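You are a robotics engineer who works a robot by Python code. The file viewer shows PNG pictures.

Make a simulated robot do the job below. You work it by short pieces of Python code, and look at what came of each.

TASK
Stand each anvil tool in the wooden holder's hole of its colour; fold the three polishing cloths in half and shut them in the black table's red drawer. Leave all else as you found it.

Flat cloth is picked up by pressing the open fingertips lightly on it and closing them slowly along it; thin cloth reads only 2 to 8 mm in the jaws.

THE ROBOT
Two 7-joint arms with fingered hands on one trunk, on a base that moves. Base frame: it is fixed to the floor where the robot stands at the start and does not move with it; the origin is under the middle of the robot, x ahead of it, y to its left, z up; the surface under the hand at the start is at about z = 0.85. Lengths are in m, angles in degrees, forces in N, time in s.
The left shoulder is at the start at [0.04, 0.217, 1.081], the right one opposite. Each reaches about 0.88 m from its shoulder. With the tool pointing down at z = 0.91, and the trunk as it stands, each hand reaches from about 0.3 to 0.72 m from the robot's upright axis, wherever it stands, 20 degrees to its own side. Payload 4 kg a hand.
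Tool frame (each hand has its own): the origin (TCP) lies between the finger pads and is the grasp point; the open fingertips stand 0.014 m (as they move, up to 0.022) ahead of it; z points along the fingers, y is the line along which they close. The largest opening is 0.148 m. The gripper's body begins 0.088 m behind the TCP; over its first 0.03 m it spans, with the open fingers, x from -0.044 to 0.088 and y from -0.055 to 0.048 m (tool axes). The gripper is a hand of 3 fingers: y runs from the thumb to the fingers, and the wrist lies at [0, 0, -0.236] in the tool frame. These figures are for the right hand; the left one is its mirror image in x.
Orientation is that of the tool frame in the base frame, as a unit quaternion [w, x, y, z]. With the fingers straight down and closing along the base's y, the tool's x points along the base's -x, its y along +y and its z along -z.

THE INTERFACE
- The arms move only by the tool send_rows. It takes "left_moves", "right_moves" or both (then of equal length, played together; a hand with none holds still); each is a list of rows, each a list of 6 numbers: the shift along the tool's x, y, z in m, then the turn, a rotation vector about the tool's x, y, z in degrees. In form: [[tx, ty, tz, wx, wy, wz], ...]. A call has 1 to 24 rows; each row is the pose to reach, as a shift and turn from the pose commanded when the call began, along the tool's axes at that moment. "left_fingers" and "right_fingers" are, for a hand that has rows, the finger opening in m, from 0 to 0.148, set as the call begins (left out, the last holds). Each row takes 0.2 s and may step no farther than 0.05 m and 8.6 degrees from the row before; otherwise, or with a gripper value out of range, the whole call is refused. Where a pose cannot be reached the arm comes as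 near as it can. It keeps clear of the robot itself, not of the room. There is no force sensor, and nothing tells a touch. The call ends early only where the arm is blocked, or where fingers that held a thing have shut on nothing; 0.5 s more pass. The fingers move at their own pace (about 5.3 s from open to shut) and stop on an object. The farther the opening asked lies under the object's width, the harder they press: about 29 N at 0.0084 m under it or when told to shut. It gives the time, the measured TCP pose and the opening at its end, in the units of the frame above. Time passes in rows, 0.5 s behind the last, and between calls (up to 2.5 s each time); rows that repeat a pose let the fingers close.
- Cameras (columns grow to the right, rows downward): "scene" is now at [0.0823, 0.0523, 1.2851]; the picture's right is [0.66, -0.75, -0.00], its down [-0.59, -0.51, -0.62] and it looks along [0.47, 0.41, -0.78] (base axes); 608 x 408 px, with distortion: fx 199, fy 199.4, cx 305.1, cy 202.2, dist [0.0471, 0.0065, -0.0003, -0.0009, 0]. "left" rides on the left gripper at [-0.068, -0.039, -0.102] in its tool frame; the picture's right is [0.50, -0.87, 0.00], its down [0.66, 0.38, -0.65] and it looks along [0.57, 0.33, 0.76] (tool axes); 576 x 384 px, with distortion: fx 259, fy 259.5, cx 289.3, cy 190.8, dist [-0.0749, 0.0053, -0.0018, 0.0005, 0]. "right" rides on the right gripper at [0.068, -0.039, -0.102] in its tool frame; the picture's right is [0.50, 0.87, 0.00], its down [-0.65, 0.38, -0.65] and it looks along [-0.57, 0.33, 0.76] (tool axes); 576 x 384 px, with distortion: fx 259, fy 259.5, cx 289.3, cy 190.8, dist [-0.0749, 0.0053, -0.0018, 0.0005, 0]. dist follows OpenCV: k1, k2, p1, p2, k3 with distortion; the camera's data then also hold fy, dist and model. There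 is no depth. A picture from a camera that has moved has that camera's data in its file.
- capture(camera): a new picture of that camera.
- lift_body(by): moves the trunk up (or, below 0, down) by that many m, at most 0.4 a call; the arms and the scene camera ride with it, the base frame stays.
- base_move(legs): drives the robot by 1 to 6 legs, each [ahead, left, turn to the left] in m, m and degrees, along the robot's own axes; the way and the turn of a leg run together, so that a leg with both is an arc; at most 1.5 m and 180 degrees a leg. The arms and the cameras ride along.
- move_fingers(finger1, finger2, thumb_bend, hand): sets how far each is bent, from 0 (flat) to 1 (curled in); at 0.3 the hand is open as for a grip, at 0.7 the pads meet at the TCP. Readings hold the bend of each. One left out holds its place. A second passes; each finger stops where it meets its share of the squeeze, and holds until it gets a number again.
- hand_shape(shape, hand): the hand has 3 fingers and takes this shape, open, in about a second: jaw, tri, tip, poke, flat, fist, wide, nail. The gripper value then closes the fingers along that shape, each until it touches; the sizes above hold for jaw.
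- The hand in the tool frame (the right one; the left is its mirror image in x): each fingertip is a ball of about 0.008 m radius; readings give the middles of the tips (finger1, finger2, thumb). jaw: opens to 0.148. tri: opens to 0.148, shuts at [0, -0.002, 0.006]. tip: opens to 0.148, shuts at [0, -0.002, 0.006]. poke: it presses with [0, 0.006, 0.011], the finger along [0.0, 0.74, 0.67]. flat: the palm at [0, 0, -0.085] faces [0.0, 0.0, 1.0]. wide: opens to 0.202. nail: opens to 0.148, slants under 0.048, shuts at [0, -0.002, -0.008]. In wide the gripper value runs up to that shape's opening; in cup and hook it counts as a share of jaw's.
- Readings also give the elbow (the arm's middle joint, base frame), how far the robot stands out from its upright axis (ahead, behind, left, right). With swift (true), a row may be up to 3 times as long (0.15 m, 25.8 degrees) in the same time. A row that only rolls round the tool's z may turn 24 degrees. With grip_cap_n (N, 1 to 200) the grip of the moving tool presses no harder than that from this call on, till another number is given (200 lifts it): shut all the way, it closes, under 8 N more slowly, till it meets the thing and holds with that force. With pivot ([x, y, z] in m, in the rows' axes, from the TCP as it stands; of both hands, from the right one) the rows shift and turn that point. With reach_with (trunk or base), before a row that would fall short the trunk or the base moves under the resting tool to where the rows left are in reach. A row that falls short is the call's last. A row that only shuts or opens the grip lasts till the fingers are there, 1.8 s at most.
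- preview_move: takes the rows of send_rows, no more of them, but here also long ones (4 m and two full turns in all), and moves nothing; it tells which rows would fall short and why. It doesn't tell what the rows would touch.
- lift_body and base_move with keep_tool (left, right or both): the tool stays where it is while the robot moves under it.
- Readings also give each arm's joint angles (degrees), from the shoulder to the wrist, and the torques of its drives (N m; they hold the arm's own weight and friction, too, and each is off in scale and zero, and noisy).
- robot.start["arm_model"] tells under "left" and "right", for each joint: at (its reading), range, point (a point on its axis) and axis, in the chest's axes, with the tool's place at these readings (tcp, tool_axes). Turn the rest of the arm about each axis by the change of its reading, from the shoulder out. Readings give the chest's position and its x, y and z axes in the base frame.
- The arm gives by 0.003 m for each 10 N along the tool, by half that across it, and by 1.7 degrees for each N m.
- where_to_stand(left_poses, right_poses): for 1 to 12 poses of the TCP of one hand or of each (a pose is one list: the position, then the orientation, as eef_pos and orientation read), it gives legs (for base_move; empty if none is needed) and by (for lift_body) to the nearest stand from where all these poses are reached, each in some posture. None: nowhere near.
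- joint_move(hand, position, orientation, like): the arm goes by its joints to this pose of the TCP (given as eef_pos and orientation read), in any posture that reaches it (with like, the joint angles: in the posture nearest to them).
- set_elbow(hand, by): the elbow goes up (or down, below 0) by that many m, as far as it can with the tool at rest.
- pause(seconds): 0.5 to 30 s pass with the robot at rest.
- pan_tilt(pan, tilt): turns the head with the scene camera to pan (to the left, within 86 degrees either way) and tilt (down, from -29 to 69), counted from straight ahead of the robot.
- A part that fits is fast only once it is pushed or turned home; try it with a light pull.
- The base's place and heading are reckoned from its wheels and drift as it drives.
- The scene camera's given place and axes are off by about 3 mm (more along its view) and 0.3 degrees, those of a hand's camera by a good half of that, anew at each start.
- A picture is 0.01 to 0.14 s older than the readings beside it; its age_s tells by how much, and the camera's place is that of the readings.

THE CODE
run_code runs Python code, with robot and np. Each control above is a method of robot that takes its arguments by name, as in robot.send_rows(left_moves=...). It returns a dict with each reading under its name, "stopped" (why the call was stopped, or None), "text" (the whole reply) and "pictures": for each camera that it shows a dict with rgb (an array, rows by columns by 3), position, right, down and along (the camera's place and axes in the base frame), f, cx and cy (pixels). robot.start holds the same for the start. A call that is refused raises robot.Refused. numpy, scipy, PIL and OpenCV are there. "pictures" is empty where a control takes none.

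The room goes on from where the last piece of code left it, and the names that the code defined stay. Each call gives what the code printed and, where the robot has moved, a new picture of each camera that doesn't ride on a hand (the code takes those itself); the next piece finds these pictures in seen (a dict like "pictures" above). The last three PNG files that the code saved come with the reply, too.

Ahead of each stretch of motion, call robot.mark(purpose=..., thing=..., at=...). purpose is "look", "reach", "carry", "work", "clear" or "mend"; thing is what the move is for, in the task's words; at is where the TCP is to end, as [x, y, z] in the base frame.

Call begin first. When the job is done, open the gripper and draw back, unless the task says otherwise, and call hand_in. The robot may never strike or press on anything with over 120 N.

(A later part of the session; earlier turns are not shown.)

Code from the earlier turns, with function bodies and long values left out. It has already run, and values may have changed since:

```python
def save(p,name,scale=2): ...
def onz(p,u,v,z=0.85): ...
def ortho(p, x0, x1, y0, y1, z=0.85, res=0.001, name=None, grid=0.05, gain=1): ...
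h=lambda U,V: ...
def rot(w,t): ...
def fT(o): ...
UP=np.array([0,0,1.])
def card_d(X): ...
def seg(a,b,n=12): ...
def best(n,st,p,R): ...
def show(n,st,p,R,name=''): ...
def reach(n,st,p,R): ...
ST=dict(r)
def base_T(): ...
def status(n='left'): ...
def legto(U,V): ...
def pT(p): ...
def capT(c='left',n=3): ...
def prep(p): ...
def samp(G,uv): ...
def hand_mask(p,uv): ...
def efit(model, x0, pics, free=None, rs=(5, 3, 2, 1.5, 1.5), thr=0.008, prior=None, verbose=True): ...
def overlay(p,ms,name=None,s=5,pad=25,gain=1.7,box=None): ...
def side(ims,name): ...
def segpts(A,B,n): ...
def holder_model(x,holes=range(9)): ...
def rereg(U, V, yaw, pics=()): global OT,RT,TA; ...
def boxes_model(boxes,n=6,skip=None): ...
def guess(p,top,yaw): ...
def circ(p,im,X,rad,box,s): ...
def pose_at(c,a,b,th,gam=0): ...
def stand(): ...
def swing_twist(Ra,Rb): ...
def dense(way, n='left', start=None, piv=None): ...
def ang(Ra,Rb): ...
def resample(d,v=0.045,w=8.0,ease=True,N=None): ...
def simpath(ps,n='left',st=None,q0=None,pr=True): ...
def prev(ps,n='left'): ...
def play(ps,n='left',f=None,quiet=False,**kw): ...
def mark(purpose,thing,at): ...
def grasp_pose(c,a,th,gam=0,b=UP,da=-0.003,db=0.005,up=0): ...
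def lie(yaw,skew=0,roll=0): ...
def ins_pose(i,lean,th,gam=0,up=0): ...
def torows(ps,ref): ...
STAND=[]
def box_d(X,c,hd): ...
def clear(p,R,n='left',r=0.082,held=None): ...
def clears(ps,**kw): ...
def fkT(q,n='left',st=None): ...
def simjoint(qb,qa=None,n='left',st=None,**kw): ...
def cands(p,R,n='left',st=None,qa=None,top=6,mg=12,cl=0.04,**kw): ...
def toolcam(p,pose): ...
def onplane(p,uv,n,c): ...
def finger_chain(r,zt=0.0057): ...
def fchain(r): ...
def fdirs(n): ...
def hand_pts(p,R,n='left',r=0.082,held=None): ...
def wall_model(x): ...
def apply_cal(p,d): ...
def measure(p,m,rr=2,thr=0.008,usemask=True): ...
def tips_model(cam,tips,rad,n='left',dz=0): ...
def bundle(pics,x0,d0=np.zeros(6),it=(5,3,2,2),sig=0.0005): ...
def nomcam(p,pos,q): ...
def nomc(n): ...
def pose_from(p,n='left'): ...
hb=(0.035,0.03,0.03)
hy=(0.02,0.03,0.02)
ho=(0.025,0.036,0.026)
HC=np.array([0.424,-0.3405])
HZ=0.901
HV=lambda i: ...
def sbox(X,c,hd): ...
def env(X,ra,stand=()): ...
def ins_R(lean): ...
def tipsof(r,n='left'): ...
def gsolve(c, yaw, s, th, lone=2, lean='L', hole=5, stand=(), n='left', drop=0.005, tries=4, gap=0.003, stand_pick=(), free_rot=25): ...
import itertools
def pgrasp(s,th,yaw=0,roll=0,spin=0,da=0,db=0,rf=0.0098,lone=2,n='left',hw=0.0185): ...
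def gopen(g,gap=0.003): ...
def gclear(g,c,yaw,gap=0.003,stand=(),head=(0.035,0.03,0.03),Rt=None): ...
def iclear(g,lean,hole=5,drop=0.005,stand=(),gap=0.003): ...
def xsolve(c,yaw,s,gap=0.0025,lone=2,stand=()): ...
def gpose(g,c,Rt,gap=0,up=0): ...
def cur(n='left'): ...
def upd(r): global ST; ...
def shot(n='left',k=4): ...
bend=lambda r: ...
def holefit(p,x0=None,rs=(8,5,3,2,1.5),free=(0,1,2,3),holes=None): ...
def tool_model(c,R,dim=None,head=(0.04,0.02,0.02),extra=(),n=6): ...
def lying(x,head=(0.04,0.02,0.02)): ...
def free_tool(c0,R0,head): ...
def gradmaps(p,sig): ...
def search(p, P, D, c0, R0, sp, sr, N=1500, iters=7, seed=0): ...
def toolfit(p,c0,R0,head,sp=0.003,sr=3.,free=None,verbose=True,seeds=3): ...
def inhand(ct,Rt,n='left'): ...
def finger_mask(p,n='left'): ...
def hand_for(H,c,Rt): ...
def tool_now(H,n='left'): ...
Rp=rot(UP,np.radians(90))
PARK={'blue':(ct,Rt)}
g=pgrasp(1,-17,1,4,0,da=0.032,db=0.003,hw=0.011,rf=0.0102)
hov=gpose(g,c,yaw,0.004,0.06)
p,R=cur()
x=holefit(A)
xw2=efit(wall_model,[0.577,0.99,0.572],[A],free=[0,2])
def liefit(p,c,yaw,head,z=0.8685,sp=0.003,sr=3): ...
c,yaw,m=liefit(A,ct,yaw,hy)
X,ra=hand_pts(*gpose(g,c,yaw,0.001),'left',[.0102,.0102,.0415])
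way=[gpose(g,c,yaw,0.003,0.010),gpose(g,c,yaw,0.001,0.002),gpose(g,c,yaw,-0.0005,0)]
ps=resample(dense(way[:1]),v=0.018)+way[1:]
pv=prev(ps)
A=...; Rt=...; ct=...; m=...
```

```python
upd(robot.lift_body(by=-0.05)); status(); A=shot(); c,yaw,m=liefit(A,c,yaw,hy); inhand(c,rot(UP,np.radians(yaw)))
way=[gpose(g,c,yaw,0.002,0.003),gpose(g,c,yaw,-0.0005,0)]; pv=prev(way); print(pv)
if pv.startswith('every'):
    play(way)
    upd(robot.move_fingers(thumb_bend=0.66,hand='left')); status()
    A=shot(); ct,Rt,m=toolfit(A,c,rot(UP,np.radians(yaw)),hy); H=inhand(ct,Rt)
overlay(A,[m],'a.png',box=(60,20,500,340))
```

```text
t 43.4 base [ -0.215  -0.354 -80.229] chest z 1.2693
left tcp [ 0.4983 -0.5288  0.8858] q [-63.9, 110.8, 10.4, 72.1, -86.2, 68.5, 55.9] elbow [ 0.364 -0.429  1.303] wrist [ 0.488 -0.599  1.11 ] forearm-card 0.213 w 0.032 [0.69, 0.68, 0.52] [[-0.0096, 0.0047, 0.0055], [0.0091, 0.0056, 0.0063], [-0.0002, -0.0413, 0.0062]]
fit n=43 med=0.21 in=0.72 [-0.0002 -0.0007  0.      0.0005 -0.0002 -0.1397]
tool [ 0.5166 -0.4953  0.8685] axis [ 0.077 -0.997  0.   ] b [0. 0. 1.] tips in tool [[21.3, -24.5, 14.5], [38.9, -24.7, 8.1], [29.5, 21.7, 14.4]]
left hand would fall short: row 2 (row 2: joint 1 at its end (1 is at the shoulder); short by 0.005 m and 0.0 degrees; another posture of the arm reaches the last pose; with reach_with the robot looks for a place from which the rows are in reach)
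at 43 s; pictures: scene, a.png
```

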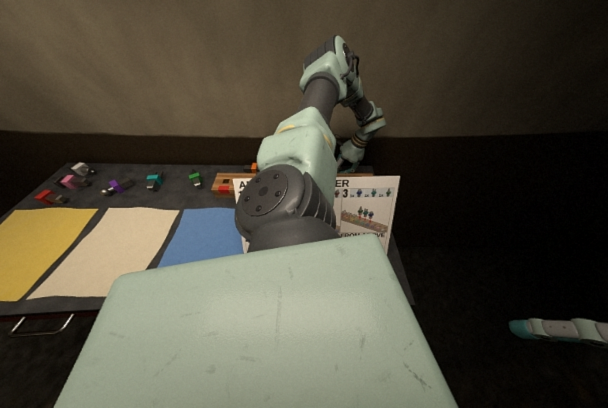

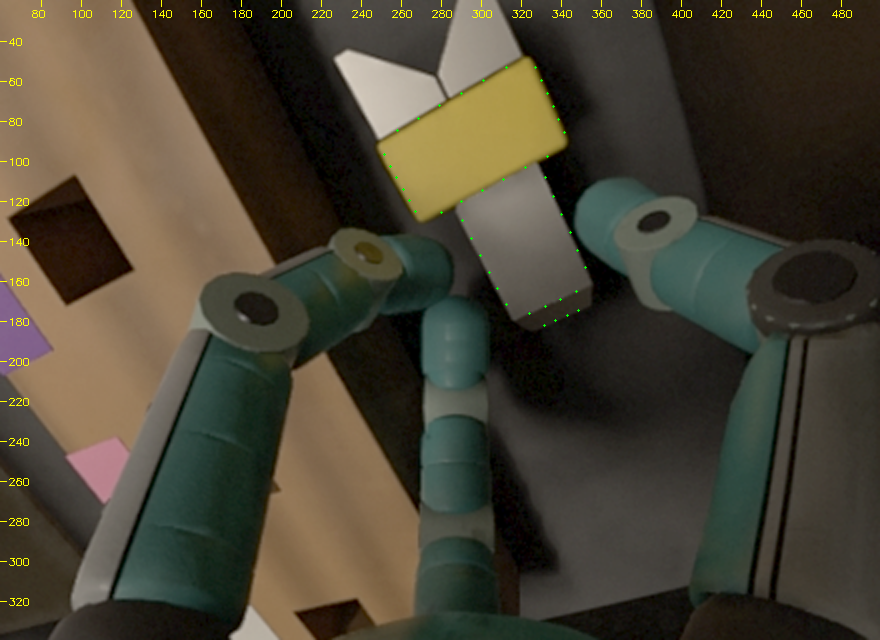

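```python
tgt=gpose(g,c,yaw,0.0,0); dz=tgt[0][2]-cur()[0][2]; print(dz)
upd(robot.lift_body(by=float(dz-0.001))); shot(k=1); p,R=cur(); tg=(np.array([tgt[0][0],tgt[0][1],max(p[2],tgt[0][2])]),R); pv=prev([tg]); print(pv,tg[0]-p)
if pv.startswith('every'):
    play([tg])
    upd(robot.move_fingers(thumb_bend=0.66,hand='left')); status()
    A=shot(); ct,Rt,m=toolfit(A,c,rot(UP,np.radians(yaw)),hy); H=inhand(ct,Rt)
overlay(A,[m],'a.png',box=(60,20,500,340))
```

```text
-0.009672458655635818
every row is in reach [ 0.00656867 -0.00127874  0.00161902]
err mm [-1.1 -0.3 -0.1] deg 0.11
t 45.1 base [ -0.215  -0.354 -80.229] chest z 1.2596
left tcp [ 0.504  -0.5302  0.876 ] q [-65.4, 111.2, 11.4, 70.1, -85.2, 68.9, 54.1] elbow [ 0.364 -0.433  1.291] wrist [ 0.494 -0.601  1.101] forearm-card 0.209 w 0.032 [0.69, 0.68, 0.52] [[-0.0096, 0.0047, 0.0055], [0.0091, 0.0056, 0.0063], [-0.0002, -0.0413, 0.0062]]
t 46.2 base [ -0.215  -0.354 -80.229] chest z 1.2596
left tcp [ 0.5069 -0.531   0.8766] q [-65.5, 111.3, 11.4, 69.9, -85.3, 68.7, 53.9] elbow [ 0.364 -0.433  1.291] wrist [ 0.495 -0.602  1.101] forearm-card 0.209 w 0.0176 [0.67, 0.67, 0.66] [[-0.0089, 0.0094, 0.0073], [0.0083, 0.0114, 0.0077], [-0.0007, -0.0218, 0.0093]]
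fit n=35 med=0.17 in=0.89 [-0.0035 -0.0001  0.0015  0.5262  1.3823 -4.5529]
tool [ 0.5131 -0.4954  0.87  ] axis [-0.002 -1.    -0.024] b [-0.008 -0.024  1.   ] tips in tool [[25.7, -14.9, 2.2], [42.2, -15.2, -3.0], [30.3, 17.0, 0.1]]
at 46 s; pictures: scene, a.png
```

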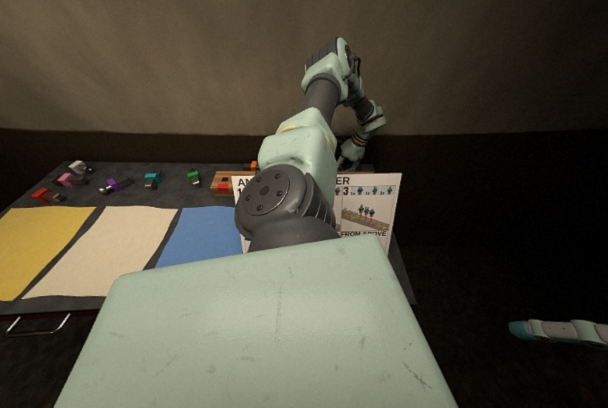

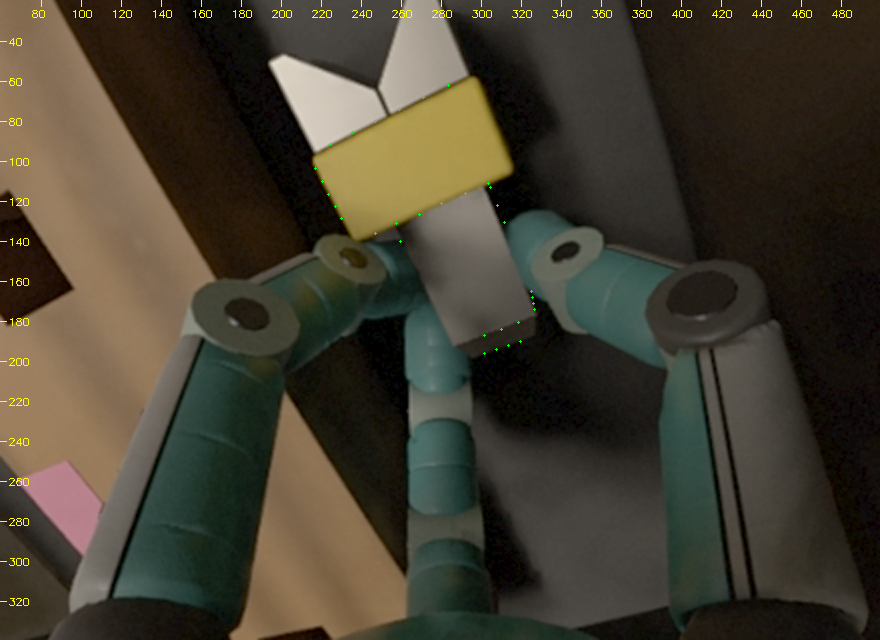

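```python
park=np.array([0.421,-0.0425,0.9+0.0185]); Rp=rot(UP,np.radians(-90))
p,R=cur(); way=[(p+[0.0,0,0.02],R),(p+[-0.004,0.005,0.075],R),hand_for(H,[0.48,-0.36,0.985],Rp),hand_for(H,[0.435,-0.12,0.985],Rp),hand_for(H,park+[0,-0.008,0.035],Rp),hand_for(H,park+[0,0,0.012],Rp)]
ps=resample(dense(way[:1]),v=0.01,ease=False)+resample(dense(way[1:],start=way[0]),v=0.038); pv=prev(ps); print(len(ps),pv)
mark('carry','yellow anvil tool',hand_for(H,park,Rp)[0])
if pv.startswith('every'):
    play(ps)
    A=shot(); x=holefit(A); ct,Rt,m=toolfit(A,*tool_now(H),hy,sr=5); H=inhand(ct,Rt); overlay(A,[m,holder_model(x)],'a.png',box=(0,0,576,384))
```

```text
19 every row is in reach
err mm [-6.8  0.6  1. ] deg 0.83
t 50.6 base [ -0.215  -0.354 -80.229] chest z 1.26
left tcp [ 0.4092 -0.0773  0.9389] q [37.6, 129.0, -123.6, 101.7, -77.9, 27.5, 34.8] elbow [ 0.277 -0.165  1.417] wrist [ 0.403 -0.143  1.165] forearm-card 0.183 w 0.0187 [0.67, 0.67, 0.64] [[-0.0089, 0.0094, 0.0073], [0.0083, 0.0087, 0.0069], [0.0, -0.0245, 0.0083]]
fit n=42 med=0.31 in=0.74 [ 0.4192 -0.3387 -0.5837  0.8997  0.0676  0.0225  0.09    0.045 ]
fit n=30 med=0.17 in=0.87 [-0.0035 -0.0013 -0.0076 -2.0043 -9.3622  5.0666]
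tool [ 0.4111 -0.0431  0.9238] axis [ 0.102 -0.982  0.157] b [0.037 0.162 0.986] tips in tool [[24.5, -14.0, 5.3], [40.2, -12.8, -1.5], [32.6, 20.1, 4.3]]
at 51 s; pictures: scene, a.png
```

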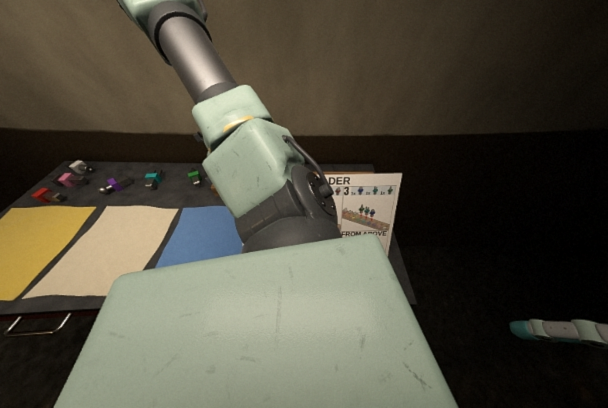

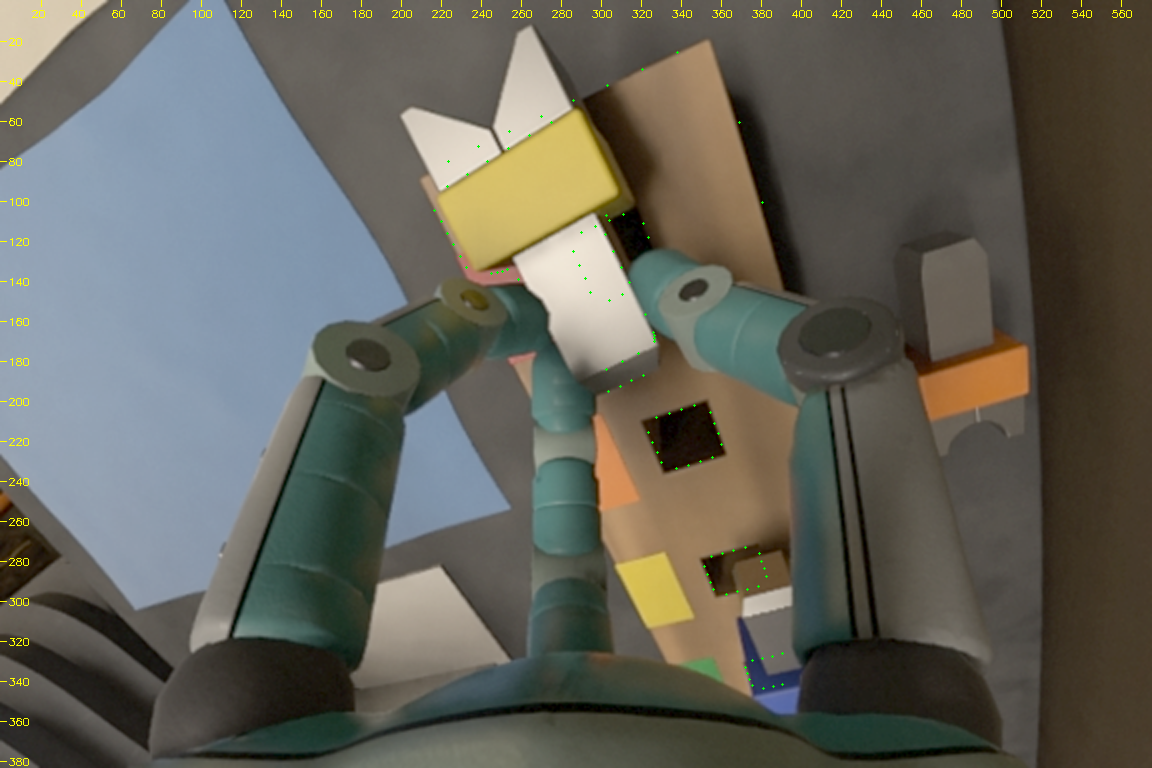

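```python
hy=(0.02,0.034,0.02)
ct,Rt,m=toolfit(A,ct,Rt,hy,sr=6,seeds=5); H=inhand(ct,Rt); im0=overlay(A,[m],s=4)
p,R=cur(); zp=(p+np.array(ST['left_fingertips'])@R.T)[:,2].mean(); print(zp)
ps=resample(dense([(p+[0.008,-0.001,-0.002],R),(p+[0.009,-0.001,0.9205-zp],R)]),v=0.006,ease=False); play(ps)
mark('clear','yellow anvil tool',p+[0,0,0.05])
play([ps[-1]],grip_cap_n=4)
A=shot(); ct,Rt,m=toolfit(A,[0.421,-0.044,0.9185],Rp,hy,sr=5); inhand(ct,Rt); side([im0,overlay(A,[m],s=4)],'a.png')
```

```text
fit n=53 med=0.14 in=0.89 [ 0.0023 -0.     -0.0006  4.3786 -1.0989 -0.8756]
tool [ 0.4134 -0.0431  0.9231] axis [ 0.087 -0.981  0.176] b [-0.041  0.173  0.984] tips in tool [[24.7, -15.4, 6.6], [40.3, -14.5, -0.6], [32.3, 18.6, 2.9]]
0.9316558366454709
err mm [ 0.8 -1.3  1.3] deg 0.23
t 51.9 base [ -0.215  -0.354 -80.229] chest z 1.26
left tcp [ 0.4199 -0.0795  0.9288] q [38.8, 126.9, -124.2, 99.1, -77.1, 27.9, 34.2] elbow [ 0.285 -0.167  1.406] wrist [ 0.413 -0.146  1.155] forearm-card 0.186 w 0.0184 [0.67, 0.67, 0.65] [[-0.0077, 0.0099, 0.0072], [0.0091, 0.0112, 0.0074], [-0.0001, -0.0228, 0.0093]]
err mm [-0.7  0.2 -0.2] deg 0.40
t 52.6 base [ -0.215  -0.354 -80.229] chest z 1.26
left tcp [ 0.4183 -0.078   0.9273] q [39.1, 127.0, -124.8, 99.3, -77.3, 27.2, 34.5] elbow [ 0.284 -0.166  1.405] wrist [ 0.41  -0.144  1.153] forearm-card 0.184 w 0.0202 [0.67, 0.67, 0.65] [[-0.0077, 0.0099, 0.0072], [0.0091, 0.0112, 0.0074], [-0.0001, -0.0244, 0.0096]]
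fit n=54 med=0.21 in=0.87 [0.0019 0.0003 0.0011 0.4569 0.5369 4.4204]
tool [ 0.4229 -0.0437  0.9196] axis [ 0.077 -0.997 -0.009] b [-0.008 -0.01   1.   ] tips in tool [[24.7, -15.9, 2.5], [40.8, -16.7, -2.3], [30.8, 18.7, -0.1]]
at 53 s; pictures: scene, a.png
```

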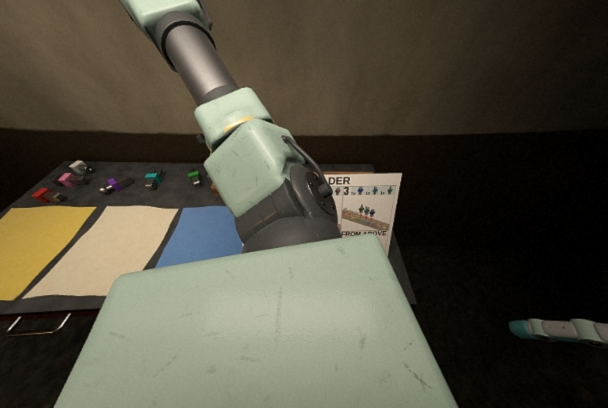

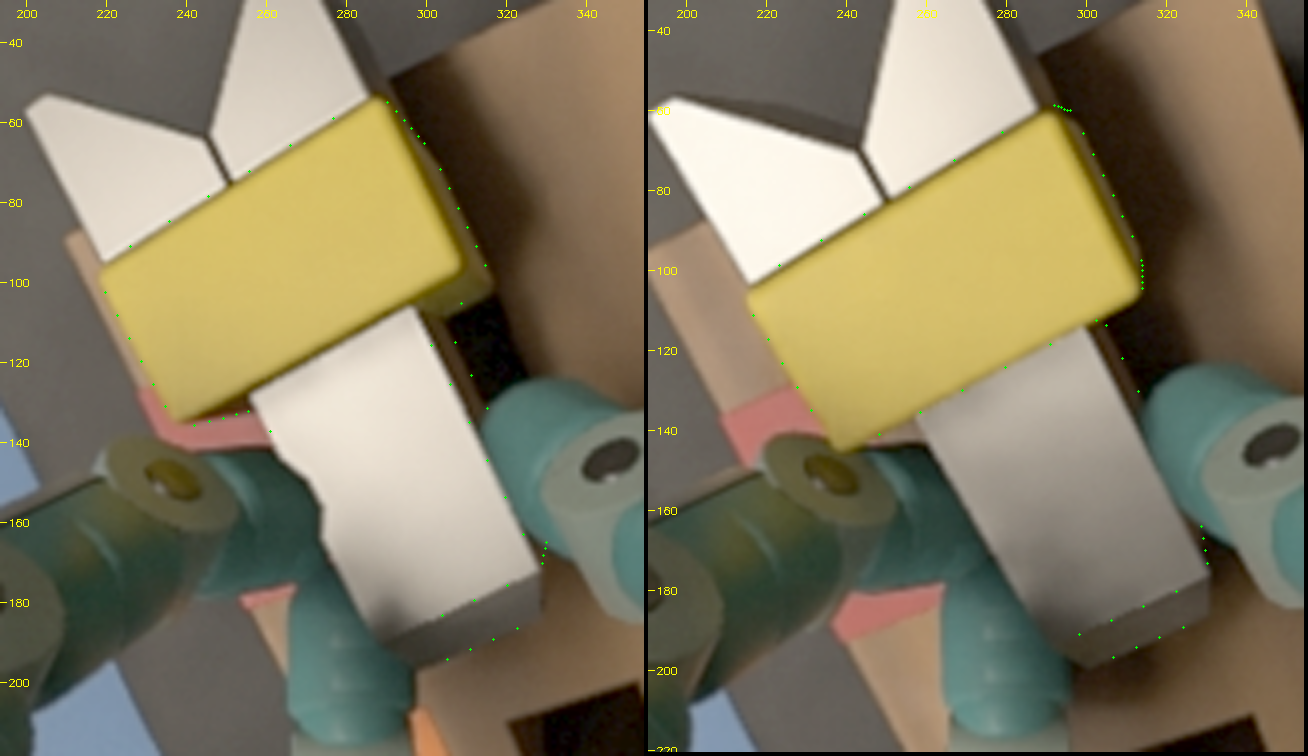

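```python
upd(robot.move_fingers(thumb_bend=bend(0.029),hand='left')); status()
upd(robot.move_fingers(thumb_bend=bend(0.041),hand='left')); status()
A=shot(); ct,Rt,m=toolfit(A,ct,Rt,hy,sr=3,sp=0.004); inhand(ct,Rt); PARK['yellow']=(ct,Rt); overlay(A,[m],'a.png',box=(0,0,576,384))
```

```text
t 53.5 base [ -0.215  -0.354 -80.229] chest z 1.26
left tcp [ 0.4174 -0.077   0.9266] q [39.2, 126.9, -125.0, 99.2, -77.2, 27.3, 34.5] elbow [ 0.284 -0.165  1.404] wrist [ 0.41  -0.143  1.153] forearm-card 0.184 w 0.023 [0.68, 0.67, 0.61] [[-0.0086, 0.0088, 0.0069], [0.0093, 0.0085, 0.0059], [0.0003, -0.0273, 0.0078]]
t 54.9 base [ -0.215  -0.354 -80.229] chest z 1.26
left tcp [ 0.4176 -0.0774  0.9266] q [39.2, 126.9, -124.9, 99.2, -77.2, 27.3, 34.5] elbow [ 0.284 -0.166  1.404] wrist [ 0.41  -0.143  1.153] forearm-card 0.184 w 0.0302 [0.68, 0.69, 0.54] [[-0.0078, 0.0068, 0.0068], [0.0078, 0.0062, 0.0065], [0.0002, -0.0362, 0.0067]]
fit n=57 med=0.21 in=0.89 [ 0.001   0.0002 -0.0017  1.2881 -1.7746  5.6536]
tool [ 0.4239 -0.0435  0.9178] axis [ 0.174 -0.984  0.024] b [-0.034  0.018  0.999] tips in tool [[22.7, -16.7, 3.7], [37.7, -17.2, -0.6], [33.8, 25.6, 2.7]]
at 55 s; pictures: scene, a.png
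```

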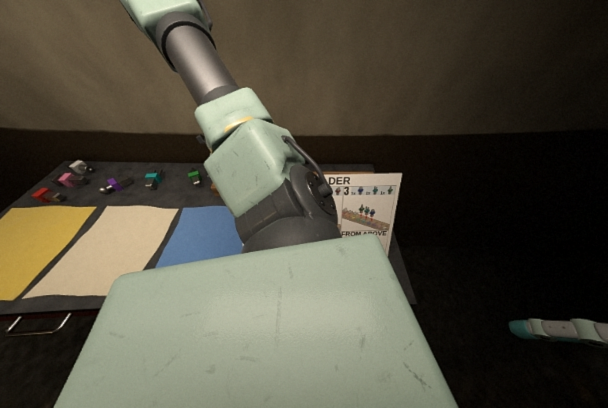

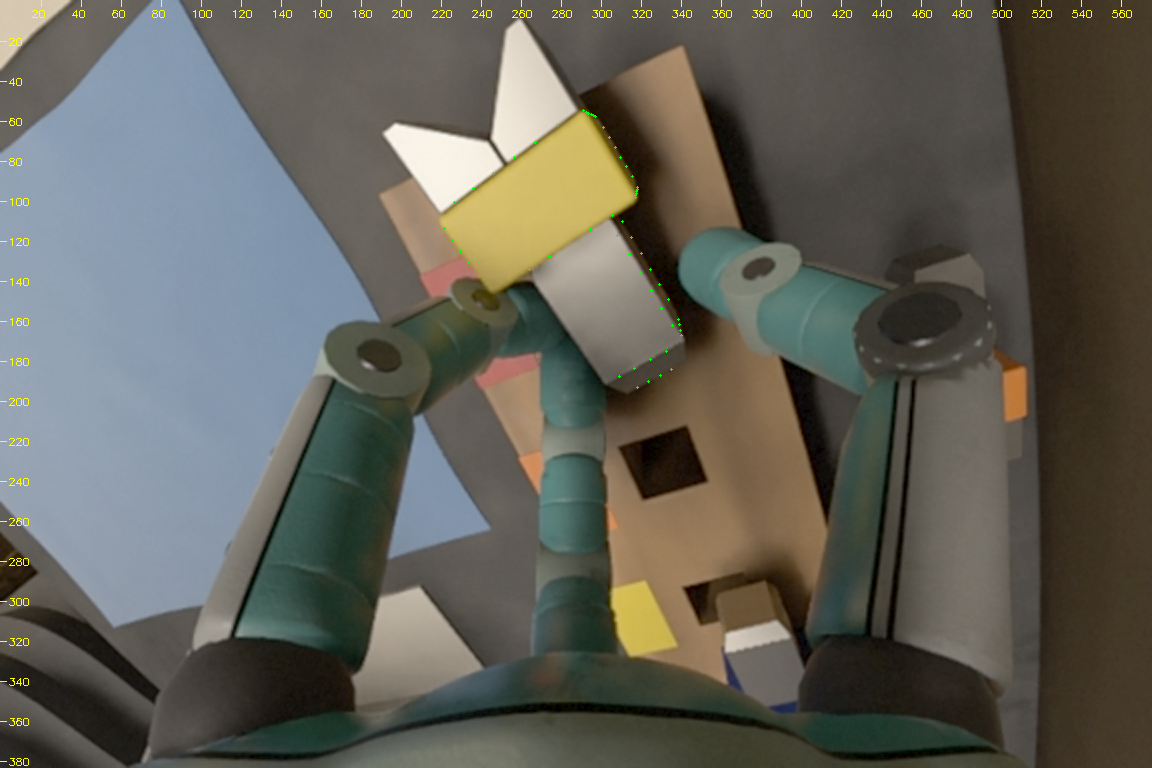

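```python
p,R=cur(); way=[(p+[-0.0035,-0.001,0.006],R),(p+[-0.005,-0.002,0.04],R),(p+[0.01,0,0.085],R)]
ps=way[:1]+resample(dense(way[1:],start=way[0]),v=0.035); print(prev(ps)); play(ps,grip_cap_n=18)
mark('reach','white anvil tool',[0.5,0.53,0.9])
upd(robot.base_move(legs=[legto(-0.235,0.26)])); status()
A=shot(k=6); save(A,'a.png'); SA=capT('scene',3); ortho(A,0.25,0.62,0.0,0.7,z=0.887,res=0.0006,name='b.png',gain=1.5)
```

```text
every row is in reach
err mm [-0.1  0.8 -1.4] deg 0.49
t 56.5 base [ -0.215  -0.354 -80.229] chest z 1.2598
left tcp [ 0.4287 -0.0765  1.01  ] q [36.3, 137.4, -114.4, 99.5, -72.5, 41.2, 18.9] elbow [ 0.242 -0.154  1.455] wrist [ 0.421 -0.141  1.237] forearm-card 0.233 w 0.032 [0.69, 0.7, 0.52] [[-0.0083, 0.0054, 0.0071], [0.0082, 0.0054, 0.0051], [-0.0007, -0.0417, 0.0065]]
t 60.1 base [ -0.231   0.253 -79.929] chest z 1.2598
left tcp [0.407  0.527  1.0112] q [36.0, 137.5, -114.3, 99.8, -72.6, 41.1, 19.2] elbow [0.221 0.451 1.456] wrist [0.4   0.462 1.238] forearm-card 0.694 w 0.032 [0.69, 0.7, 0.52] [[-0.0083, 0.0054, 0.0071], [0.0082, 0.0054, 0.0051], [-0.0007, -0.0417, 0.0065]]
at 60 s; pictures: scene, a.png, b.png
```

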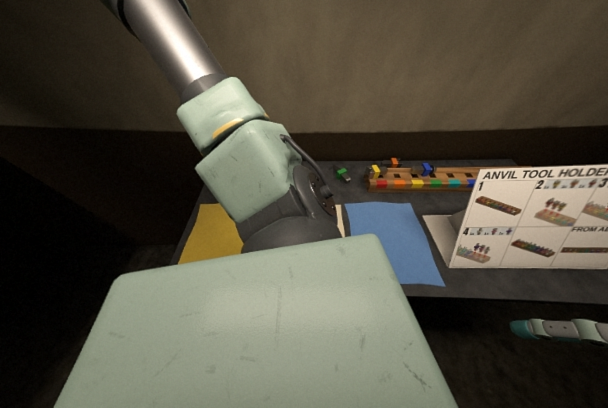

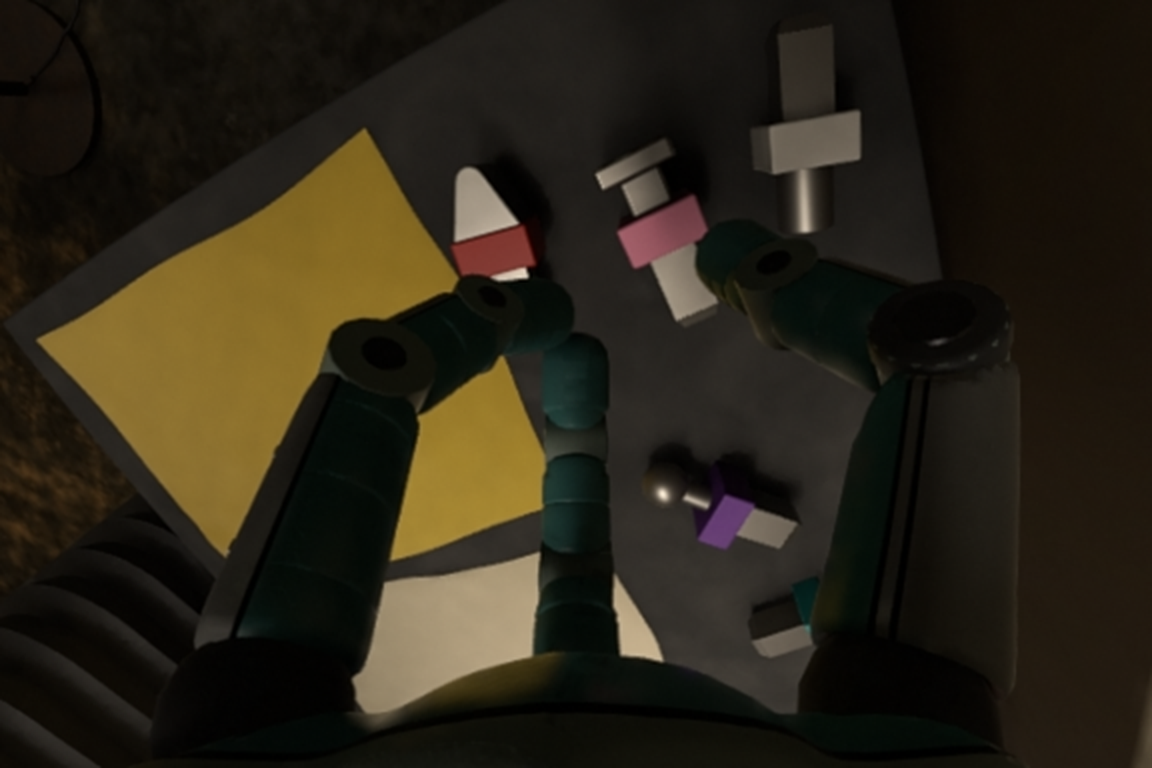

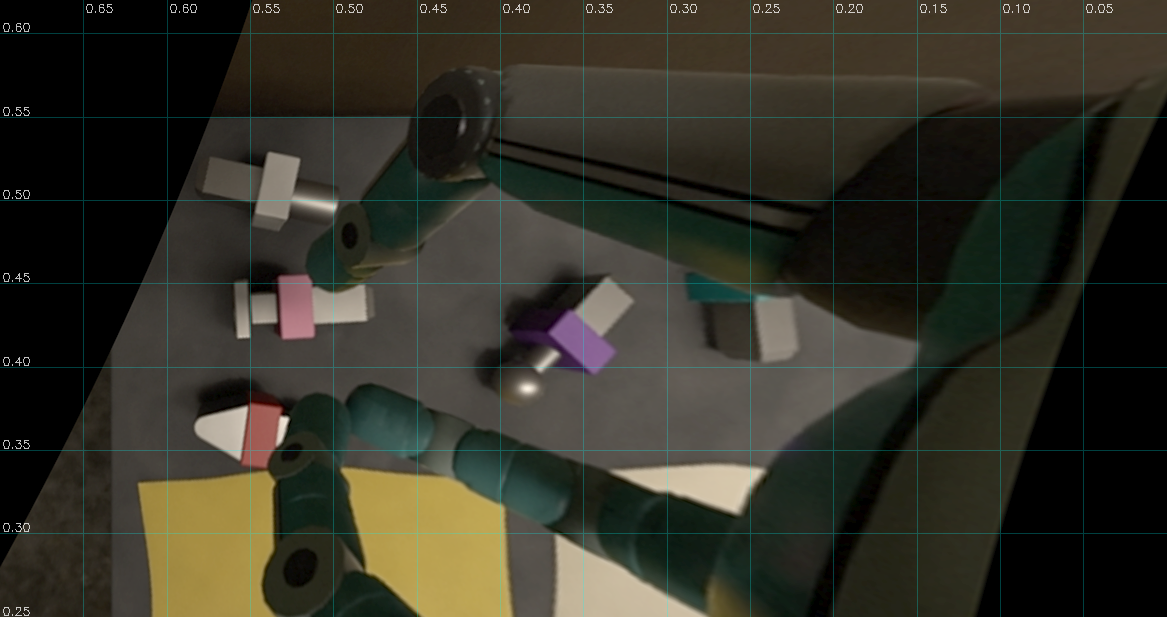

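```python
HEADS={'white':(0.04,0.02,0.02),'pink':(0.026,0.03,0.03),'red':(0.033,0.026,0.026),'purple':(0.04,0.022,0.022),'blue':hb,'yellow':hy,'orange':ho,'teal':(0.04,0.03,0.012),'green':(0.035,0.02,0.02)}
LIE={}; ms=[]
for k,(c,yaw) in dict(white=([0.509,0.531],80),pink=([0.436,0.521],-89),red=([0.359,0.542],-99),purple=([0.414,0.348],-42)).items():
    c,yaw,m=liefit(A,c,yaw,HEADS[k],sr=4); LIE[k]=(c,yaw); ms.append(m); print(k,c.round(4),round(yaw,1))
overlay(A,ms,'a.png',s=5,pad=30)
print('back edge',onz(A,*h(890,0)),onz(A,*h(940,275)),'left edge',onz(A,*h(505,0)),onz(A,*h(5,325)))
```

```text
fit n=68 med=0.19 in=0.88 [-0.0003  0.0029 -0.      0.0008  0.0003 -2.6269]
white [0.5087 0.5339 0.8685] 77.4
fit n=56 med=0.18 in=0.91 [ 0.0002  0.0012  0.     -0.0007 -0.0004  1.7495]
pink [0.4362 0.5222 0.8685] -87.3
fit n=31 med=0.08 in=0.90 [-0.0004 -0.0001  0.     -0.0001  0.0007  0.4972]
red [0.3586 0.5419 0.8685] -98.5
fit n=75 med=0.30 in=0.93 [ 0.0012  0.0027 -0.      0.0007 -0.0002 -1.0382]
purple [0.4152 0.3507 0.8685] -43.0
back edge [0.56700749 0.57524563 0.85      ] [0.56718866 0.43949315 0.85      ] left edge [0.40615947 0.64391126 0.85      ] [-0.00449121  0.63986098  0.85      ]
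at 60 s; pictures: a.png
```

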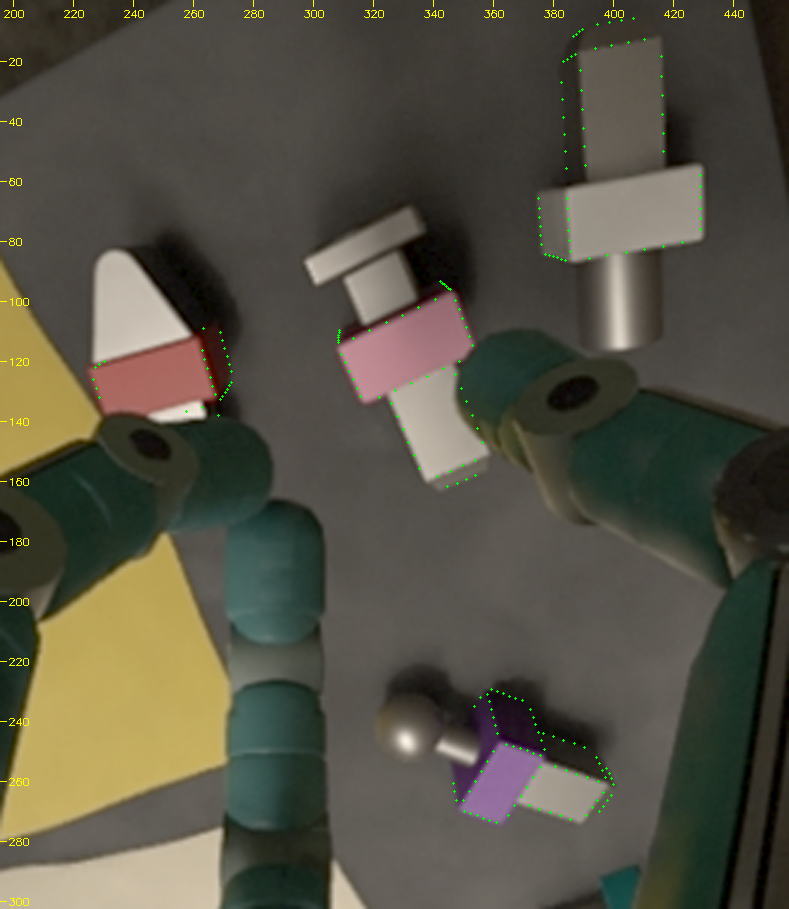

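```python
def tool_boxes(c,Rt,head):
    if np.ndim(Rt)==0: Rt=rot(UP,np.radians(Rt))
    c=np.array(c); return [(c,Rt,(0.02,0.037,0.037)),(c+Rt[:,0]*0.03,Rt,(0.04,0.022,0.022)),(c-Rt[:,0]*(0.01+head[0]/2),Rt,head)]
LIE['teal']=(np.array([0.455,0.228,0.8685]),-171.); LIE['green']=(np.array([0.46,0.065,0.8685]),-150.); LIE['orange']=(np.array([0.525,-0.16,0.8685]),87.3)
for k in PARK: LIE[k]=(PARK[k][0],float(np.degrees(np.arctan2(PARK[k][1][1,0],PARK[k][1][0,0]))))
ORDER=['red','orange','yellow','green','teal','blue','purple','pink','white']
def others(X,ra,skip=()):
    d=[1.]
    for k,(c,yaw) in LIE.items():
        if k in skip: continue
        for cc,R,dims in tool_boxes(c,yaw,HEADS[k]): d.append((sbox((X-cc)@R,np.zeros(3),np.array(dims)/2)-ra).min())
    for i in STAND:
        if ORDER[i] in skip: continue
        for cc,R,dims in tool_boxes([HC[0],HV(i),HZ+0.01],ins_R('L'),(HEADS[ORDER[i]][0],0.032,0.032)): d.append((sbox((X-cc)@R,np.zeros(3),np.array(dims)/2)-ra).min())
    return min(d)
def room(ps,r,skip=(),held=None):
    o=[]
    for p,R in ps:
        X,ra=hand_pts(p,R,'left',r,held); o.append([e.min() for e in env(X,ra)]+[others(X,ra,skip),min(card_d(x)-q for x,q in zip(X[::2],ra[::2]))])
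    return dict(zip(['wall','table','holder','tools','card'],(np.min(o,0)*1000).round(1).tolist()))
WALL=0.573; c,yaw=LIE['white']
for s,lone in[(-1,2),(1,0)]:
  for th in(42,48):
    for yw,ro in[(0,0),(5,0),(8,0),(5,5),(0,5),(0,-5)]:
        g=pgrasp(s,th,yw,ro,0,da=-0.001,db=0.005,rf=0.0102,lone=lone); r=g['r'].copy(); r[lone]+=0.007
        print(s,th,yw,ro,room([gpose(g,c,yaw,0.003,0.004),gpose(g,c,yaw,0)],r,['white']),'mis %.1f'%(g['mis']*1000),iclear(g,'L',8).round(1)[2])
```

```text
-1 42 0 0 {'wall': 15.9, 'table': 8.8, 'holder': 380.8, 'tools': -4.6, 'card': 610.7} mis 0.0 -1.4
-1 42 5 0 {'wall': 14.1, 'table': 8.4, 'holder': 377.3, 'tools': -2.4, 'card': 611.3} mis 5.4 2.0
-1 42 8 0 {'wall': 12.4, 'table': 8.3, 'holder': 375.7, 'tools': -0.8, 'card': 612.1} mis 8.7 2.9
-1 42 5 5 {'wall': 11.2, 'table': 11.8, 'holder': 375.5, 'tools': 0.9, 'card': 613.9} mis 6.5 1.5
-1 42 0 5 {'wall': 14.9, 'table': 12.1, 'holder': 377.7, 'tools': -1.9, 'card': 612.0} mis 5.2 -1.7
-1 42 0 -5 {'wall': 17.1, 'table': 5.4, 'holder': 383.6, 'tools': -8.2, 'card': 609.8} mis 5.2 -1.1
-1 48 0 0 {'wall': 16.2, 'table': 6.1, 'holder': 358.4, 'tools': -7.7, 'card': 598.2} mis 0.0 1.3
-1 48 5 0 {'wall': 14.3, 'table': 5.8, 'holder': 354.4, 'tools': -4.3, 'card': 598.9} mis 5.2 4.6
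-1 48 8 0 {'wall': 12.7, 'table': 5.6, 'holder': 352.7, 'tools': -2.2, 'card': 600.0} mis 8.4 3.0
-1 48 5 5 {'wall': 12.1, 'table': 9.2, 'holder': 352.7, 'tools': -3.0, 'card': 601.3} mis 6.5 4.1
-1 48 0 5 {'wall': 15.4, 'table': 9.5, 'holder': 355.4, 'tools': -5.8, 'card': 599.3} mis 5.4 0.9
-1 48 0 -5 {'wall': 17.3, 'table': 2.7, 'holder': 360.9, 'tools': -8.3, 'card': 597.4} mis 5.4 1.6
1 42 0 0 {'wall': 9.9, 'table': 8.8, 'holder': 372.9, 'tools': 0.1, 'card': 618.5} mis 0.0 -1.4
1 42 5 0 {'wall': 8.5, 'table': 9.1, 'holder': 372.9, 'tools': 0.2, 'card': 622.8} mis 5.4 -4.8
1 42 8 0 {'wall': 1.2, 'table': 9.4, 'holder': 373.7, 'tools': 0.4, 'card': 626.0} mis 8.7 -6.9
1 42 5 5 {'wall': -5.6, 'table': 5.8, 'holder': 372.2, 'tools': 2.3, 'card': 627.3} mis 6.5 -4.6
1 42 0 5 {'wall': 5.5, 'table': 5.4, 'holder': 370.4, 'tools': 2.3, 'card': 621.7} mis 5.2 -1.1
1 42 0 -5 {'wall': 14.3, 'table': 12.1, 'holder': 375.5, 'tools': -2.4, 'card': 615.6} mis 5.2 -1.7
1 48 0 0 {'wall': 11.2, 'table': 6.1, 'holder': 350.2, 'tools': -0.2, 'card': 606.1} mis 0.0 1.3
1 48 5 0 {'wall': 9.3, 'table': 6.4, 'holder': 350.0, 'tools': -0.0, 'card': 611.0} mis 5.2 -2.1
1 48 8 0 {'wall': 2.6, 'table': 6.7, 'holder': 350.9, 'tools': 0.3, 'card': 614.5} mis 8.4 -4.1
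1 48 5 5 {'wall': -1.7, 'table': 3.1, 'holder': 349.4, 'tools': 1.6, 'card': 615.2} mis 6.5 -1.9
1 48 0 5 {'wall': 6.9, 'table': 2.7, 'holder': 347.8, 'tools': 1.5, 'card': 609.2} mis 5.4 1.6
1 48 0 -5 {'wall': 15.5, 'table': 9.5, 'holder': 352.5, 'tools': -4.0, 'card': 603.4} mis 5.4 0.9
at 60 s; pictures: none, as the robot has not moved
```

```python
def gsearch(k,s,ths=(38,42,46),yws=(-8,-4,0,4,8),ros=(-8,-4,0,4,8),lone=2,top=4,dbs=(0.004,0.007)):
    c,yaw=LIE[k]; res=[]
    for th,yw,ro,db in itertools.product(ths,yws,ros,dbs):
        g=pgrasp(s,th,yw,ro,0,da=-0.001,db=db,rf=0.0102,lone=lone); r=g['r'].copy(); r[lone]+=0.007
        if np.abs(g['T'][:,0]).max()>0.0088 or np.abs(g['T'][:,2]).max()>0.0152: continue
        X,ra=hand_pts(*gpose(g,c,yaw,0.0025,0.003),'left',r); X2,_=hand_pts(*gpose(g,c,yaw,0),'left',r); X=np.vstack([X,X2]); ra=np.r_[ra,ra]
        cl=np.array([e.min() for e in env(X,ra)]+[others(X,ra,[k])])*1000; ic=iclear(g,'L',8)[2]
        res.append((min(cl.min(),7)+min(ic,2)*0.5-g['mis']*300-db*100,th,yw,ro,db,cl.round(1),round(ic,1),round(g['mis']*1000,1),g))
    res.sort(key=lambda x:-x[0])
    for b in res[:top]: print(b[1:-1],(b[-1]['T']*1000).round(1).tolist())
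    return res[0][-1]
g=gsearch('white',-1,top=8)
```

```text
(38, 0, 4, 0.007, array([ 14.8,  14.1, 394.6,   0.7]), np.float64(-3.4), np.float64(4.1)) [[6.2, 26.3, 14.5], [-7.7, 26.3, 3.6], [-1.3, -26.3, 5.0]]
(46, 4, 8, 0.004, array([ 11.1,   9.5, 359. ,  -1.4]), np.float64(2.3), np.float64(8.6)) [[3.6, 26.3, 14.3], [-8.7, 26.3, 1.6], [0.6, -26.3, 0.0]]
(38, 0, 0, 0.007, array([ 15.7,  12.1, 397.2,  -1.2]), np.float64(-3.1), np.float64(0.0)) [[6.0, 26.3, 12.4], [-8.0, 26.3, 1.6], [-1.0, -26.3, 7.0]]
(38, 0, 8, 0.004, array([ 12.6,   9.4, 390.7,   1. ]), np.float64(-3.6), np.float64(8.3)) [[6.5, 26.3, 13.6], [-7.4, 26.3, 2.6], [-1.5, -26.3, -0.1]]
(38, 0, 4, 0.004, array([ 14.8,  11.1, 393.5,  -0.4]), np.float64(-3.4), np.float64(4.1)) [[6.2, 26.3, 11.5], [-7.7, 26.3, 0.6], [-1.3, -26.3, 2.0]]
(42, 0, 4, 0.007, array([ 15.1,  13.4, 379.1,  -1.3]), np.float64(-1.7), np.float64(4.2)) [[5.8, 26.3, 15.0], [-7.3, 26.3, 3.2], [-1.3, -26.3, 4.9]]
(42, 0, 8, 0.004, array([ 13.5,   9.3, 375.3,  -0.6]), np.float64(-1.9), np.float64(8.4)) [[6.1, 26.3, 14.1], [-7.0, 26.3, 2.2], [-1.5, -26.3, -0.2]]
(38, 0, 0, 0.004, array([ 15.7,   9.1, 396.1,  -3.2]), np.float64(-3.1), np.float64(0.0)) [[6.0, 26.3, 9.4], [-8.0, 26.3, -1.4], [-1.0, -26.3, 4.0]]
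at 60 s; pictures: none, as the robot has not moved
```

```python
def go(way,v=0.04,w=8.0,n='left',piv=None,force=False,**kw):
    ps=resample(dense(way,n,piv=piv),v=v,w=w); pv=prev(ps,n)
    if not pv.startswith('every') and not force: print('NOT MOVED:',pv); return None
    return play(ps,n,**kw)
def fingers(r=None,thumb=None,n='left'):
    a={}
    if r is not None: a.update(finger1=bend(r[0]),finger2=bend(r[1]))
    if thumb is not None: a['thumb_bend']=bend(thumb)
    upd(robot.move_fingers(hand=n,**a)); print('fingers',ST[n+'_gripper_width'],ST[n+'_fingertips'])
c,yaw=LIE['white']; g=pgrasp(-1,43,3,3,0,da=-0.0005,db=0.006,rf=0.0098); print(g['r'],g['T'],room([gpose(g,c,yaw,0.002,0.008),gpose(g,c,yaw,-0.003)],g['r']+[0,0,0.008],['white']))
hov=gpose(g,c,yaw,0.003,0.045); print(prev(resample(dense([hov,gpose(g,c,yaw)]))))
mark('reach','white anvil tool',gpose(g,c,yaw)[0])
go([hov]); fingers(g['r']-0.0007,g['r'][2]+0.008)
A=shot(); c,yaw,m=liefit(A,c,yaw,HEADS['white']); LIE['white']=(c,yaw); inhand(c,rot(UP,np.radians(yaw))); c2,y2,m2=liefit(A,*LIE['pink'],HEADS['pink']); overlay(A,[m,m2],'a.png',box=(0,0,576,384))
```

```text
[0.00975546 0.00984505 0.04784445] [[ 0.004323    0.0263      0.01314604]
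 [-0.00810806  0.0263      0.00158798]
 [ 0.00089253 -0.0263      0.00463299]] {'wall': 10.6, 'table': 11.4, 'holder': 373.6, 'tools': 1.5, 'card': 609.9}
every row is in reach
err mm [-0.4  1.2 -0.6] deg 0.52
t 62.1 base [ -0.231   0.253 -79.929] chest z 1.2598
left tcp [0.4837 0.535  0.9242] q [11.5, 108.2, -104.3, 84.7, -94.2, 43.5, 38.9] elbow [0.332 0.335 1.344] wrist [0.467 0.376 1.098] forearm-card 0.587 w 0.032 [0.69, 0.7, 0.52] [[-0.0083, 0.0054, 0.0071], [0.0067, 0.0049, 0.005], [-0.0007, -0.0417, 0.0065]]
fingers 0.0464 [[-0.0087, 0.0044, 0.0067], [0.009, 0.0053, 0.0057], [0.0001, -0.0562, 0.0061]]
fit n=40 med=0.17 in=0.88 [ 0.0007  0.0003 -0.     -0.001   0.0019  1.4614]
tool [0.5094 0.5342 0.8685] axis [0.194 0.981 0.   ] b [0. 0. 1.] tips in tool [[6.1, 28.8, 56.1], [-7.6, 29.9, 44.9], [1.0, -31.6, 47.4]]
fit n=34 med=0.17 in=0.91 [ 0.      0.0008  0.     -0.0003  0.0004  1.5147]
at 63 s; pictures: scene, a.png
```

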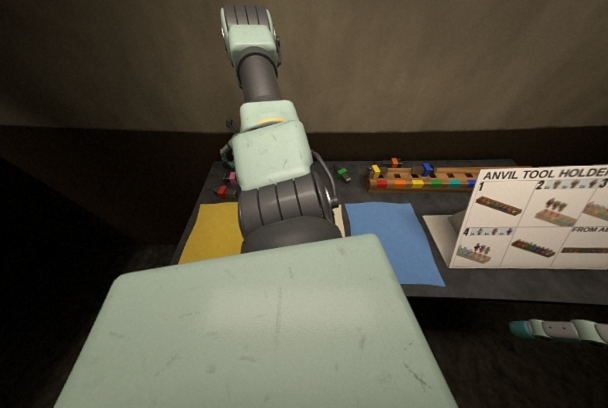

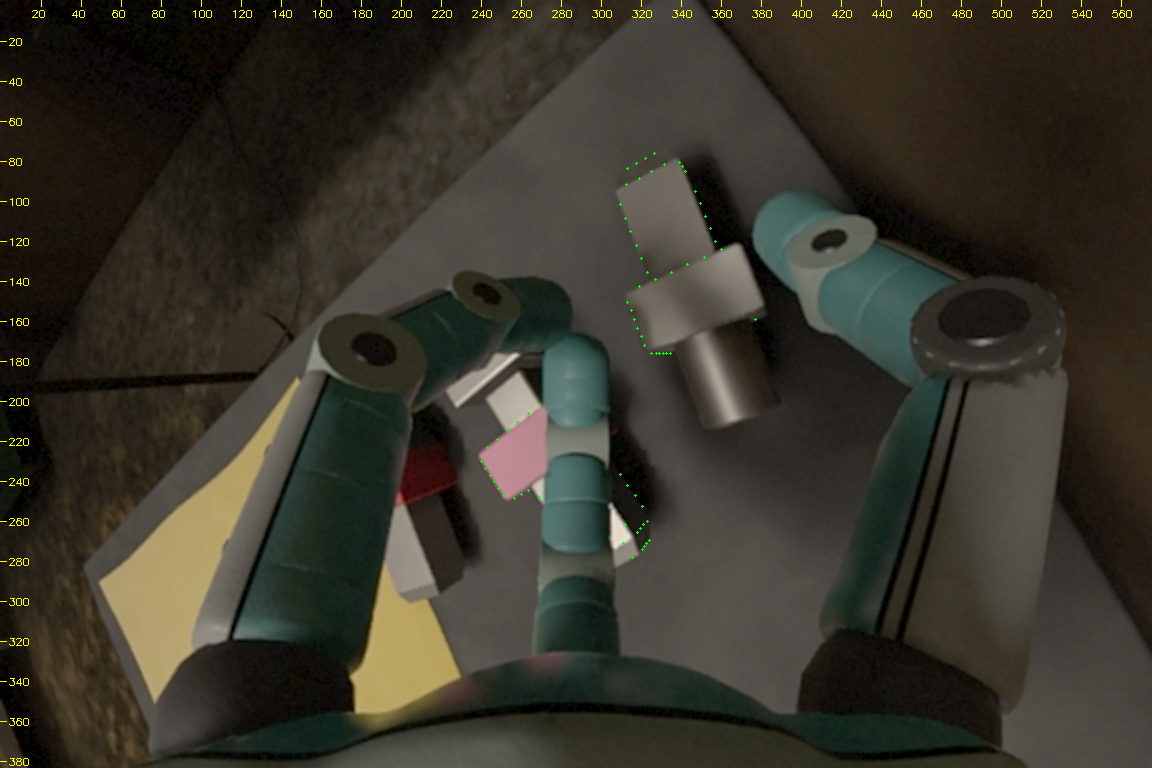

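```python
def descend(g,c,yaw,push=0.002):
    way=[gpose(g,c,yaw,0.0025,0.009),gpose(g,c,yaw,0.001,0.002),gpose(g,c,yaw,-push,0)]
    ps=resample(dense(way[:1]),v=0.018)+way[1:]; pv=prev(ps)
    if not pv.startswith('every'): print('NOT MOVED',pv); return None
    return play(ps)
HEADS['white']=(0.032,0.02,0.02)
if descend(g,c,yaw):
    fingers(thumb=0.03)
    A=shot(); ct,Rt,m=toolfit(A,c,rot(UP,np.radians(yaw)),HEADS['white']); H=inhand(ct,Rt); overlay(A,[m],'a.png',box=(100,0,500,340))
```

```text
err mm [-1.2  0.9  0.9] deg 0.40
t 64.6 base [ -0.231   0.253 -79.929] chest z 1.2598
left tcp [0.4885 0.5335 0.8807] q [11.2, 100.9, -105.4, 77.9, -92.0, 43.3, 40.1] elbow [0.342 0.328 1.299] wrist [0.473 0.372 1.052] forearm-card 0.570 w 0.0468 [0.69, 0.69, 0.45] [[-0.0087, 0.0044, 0.0067], [0.0079, 0.0049, 0.006], [0.0001, -0.0562, 0.0061]]
fingers 0.0353 [[-0.0091, 0.0076, 0.0062], [0.0085, 0.0073, 0.0067], [0.0006, -0.0431, 0.0079]]
fit n=39 med=0.14 in=0.95 [-0.0004 -0.0002 -0.0001  0.2397 -0.8574 -1.1909]
tool [0.509  0.5341 0.8684] axis [0.214 0.977 0.015] b [ 0.001 -0.016  1.   ] tips in tool [[5.2, 24.7, 13.7], [-7.5, 24.1, 1.4], [2.6, -25.9, 3.8]]
at 66 s; pictures: scene, a.png
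```

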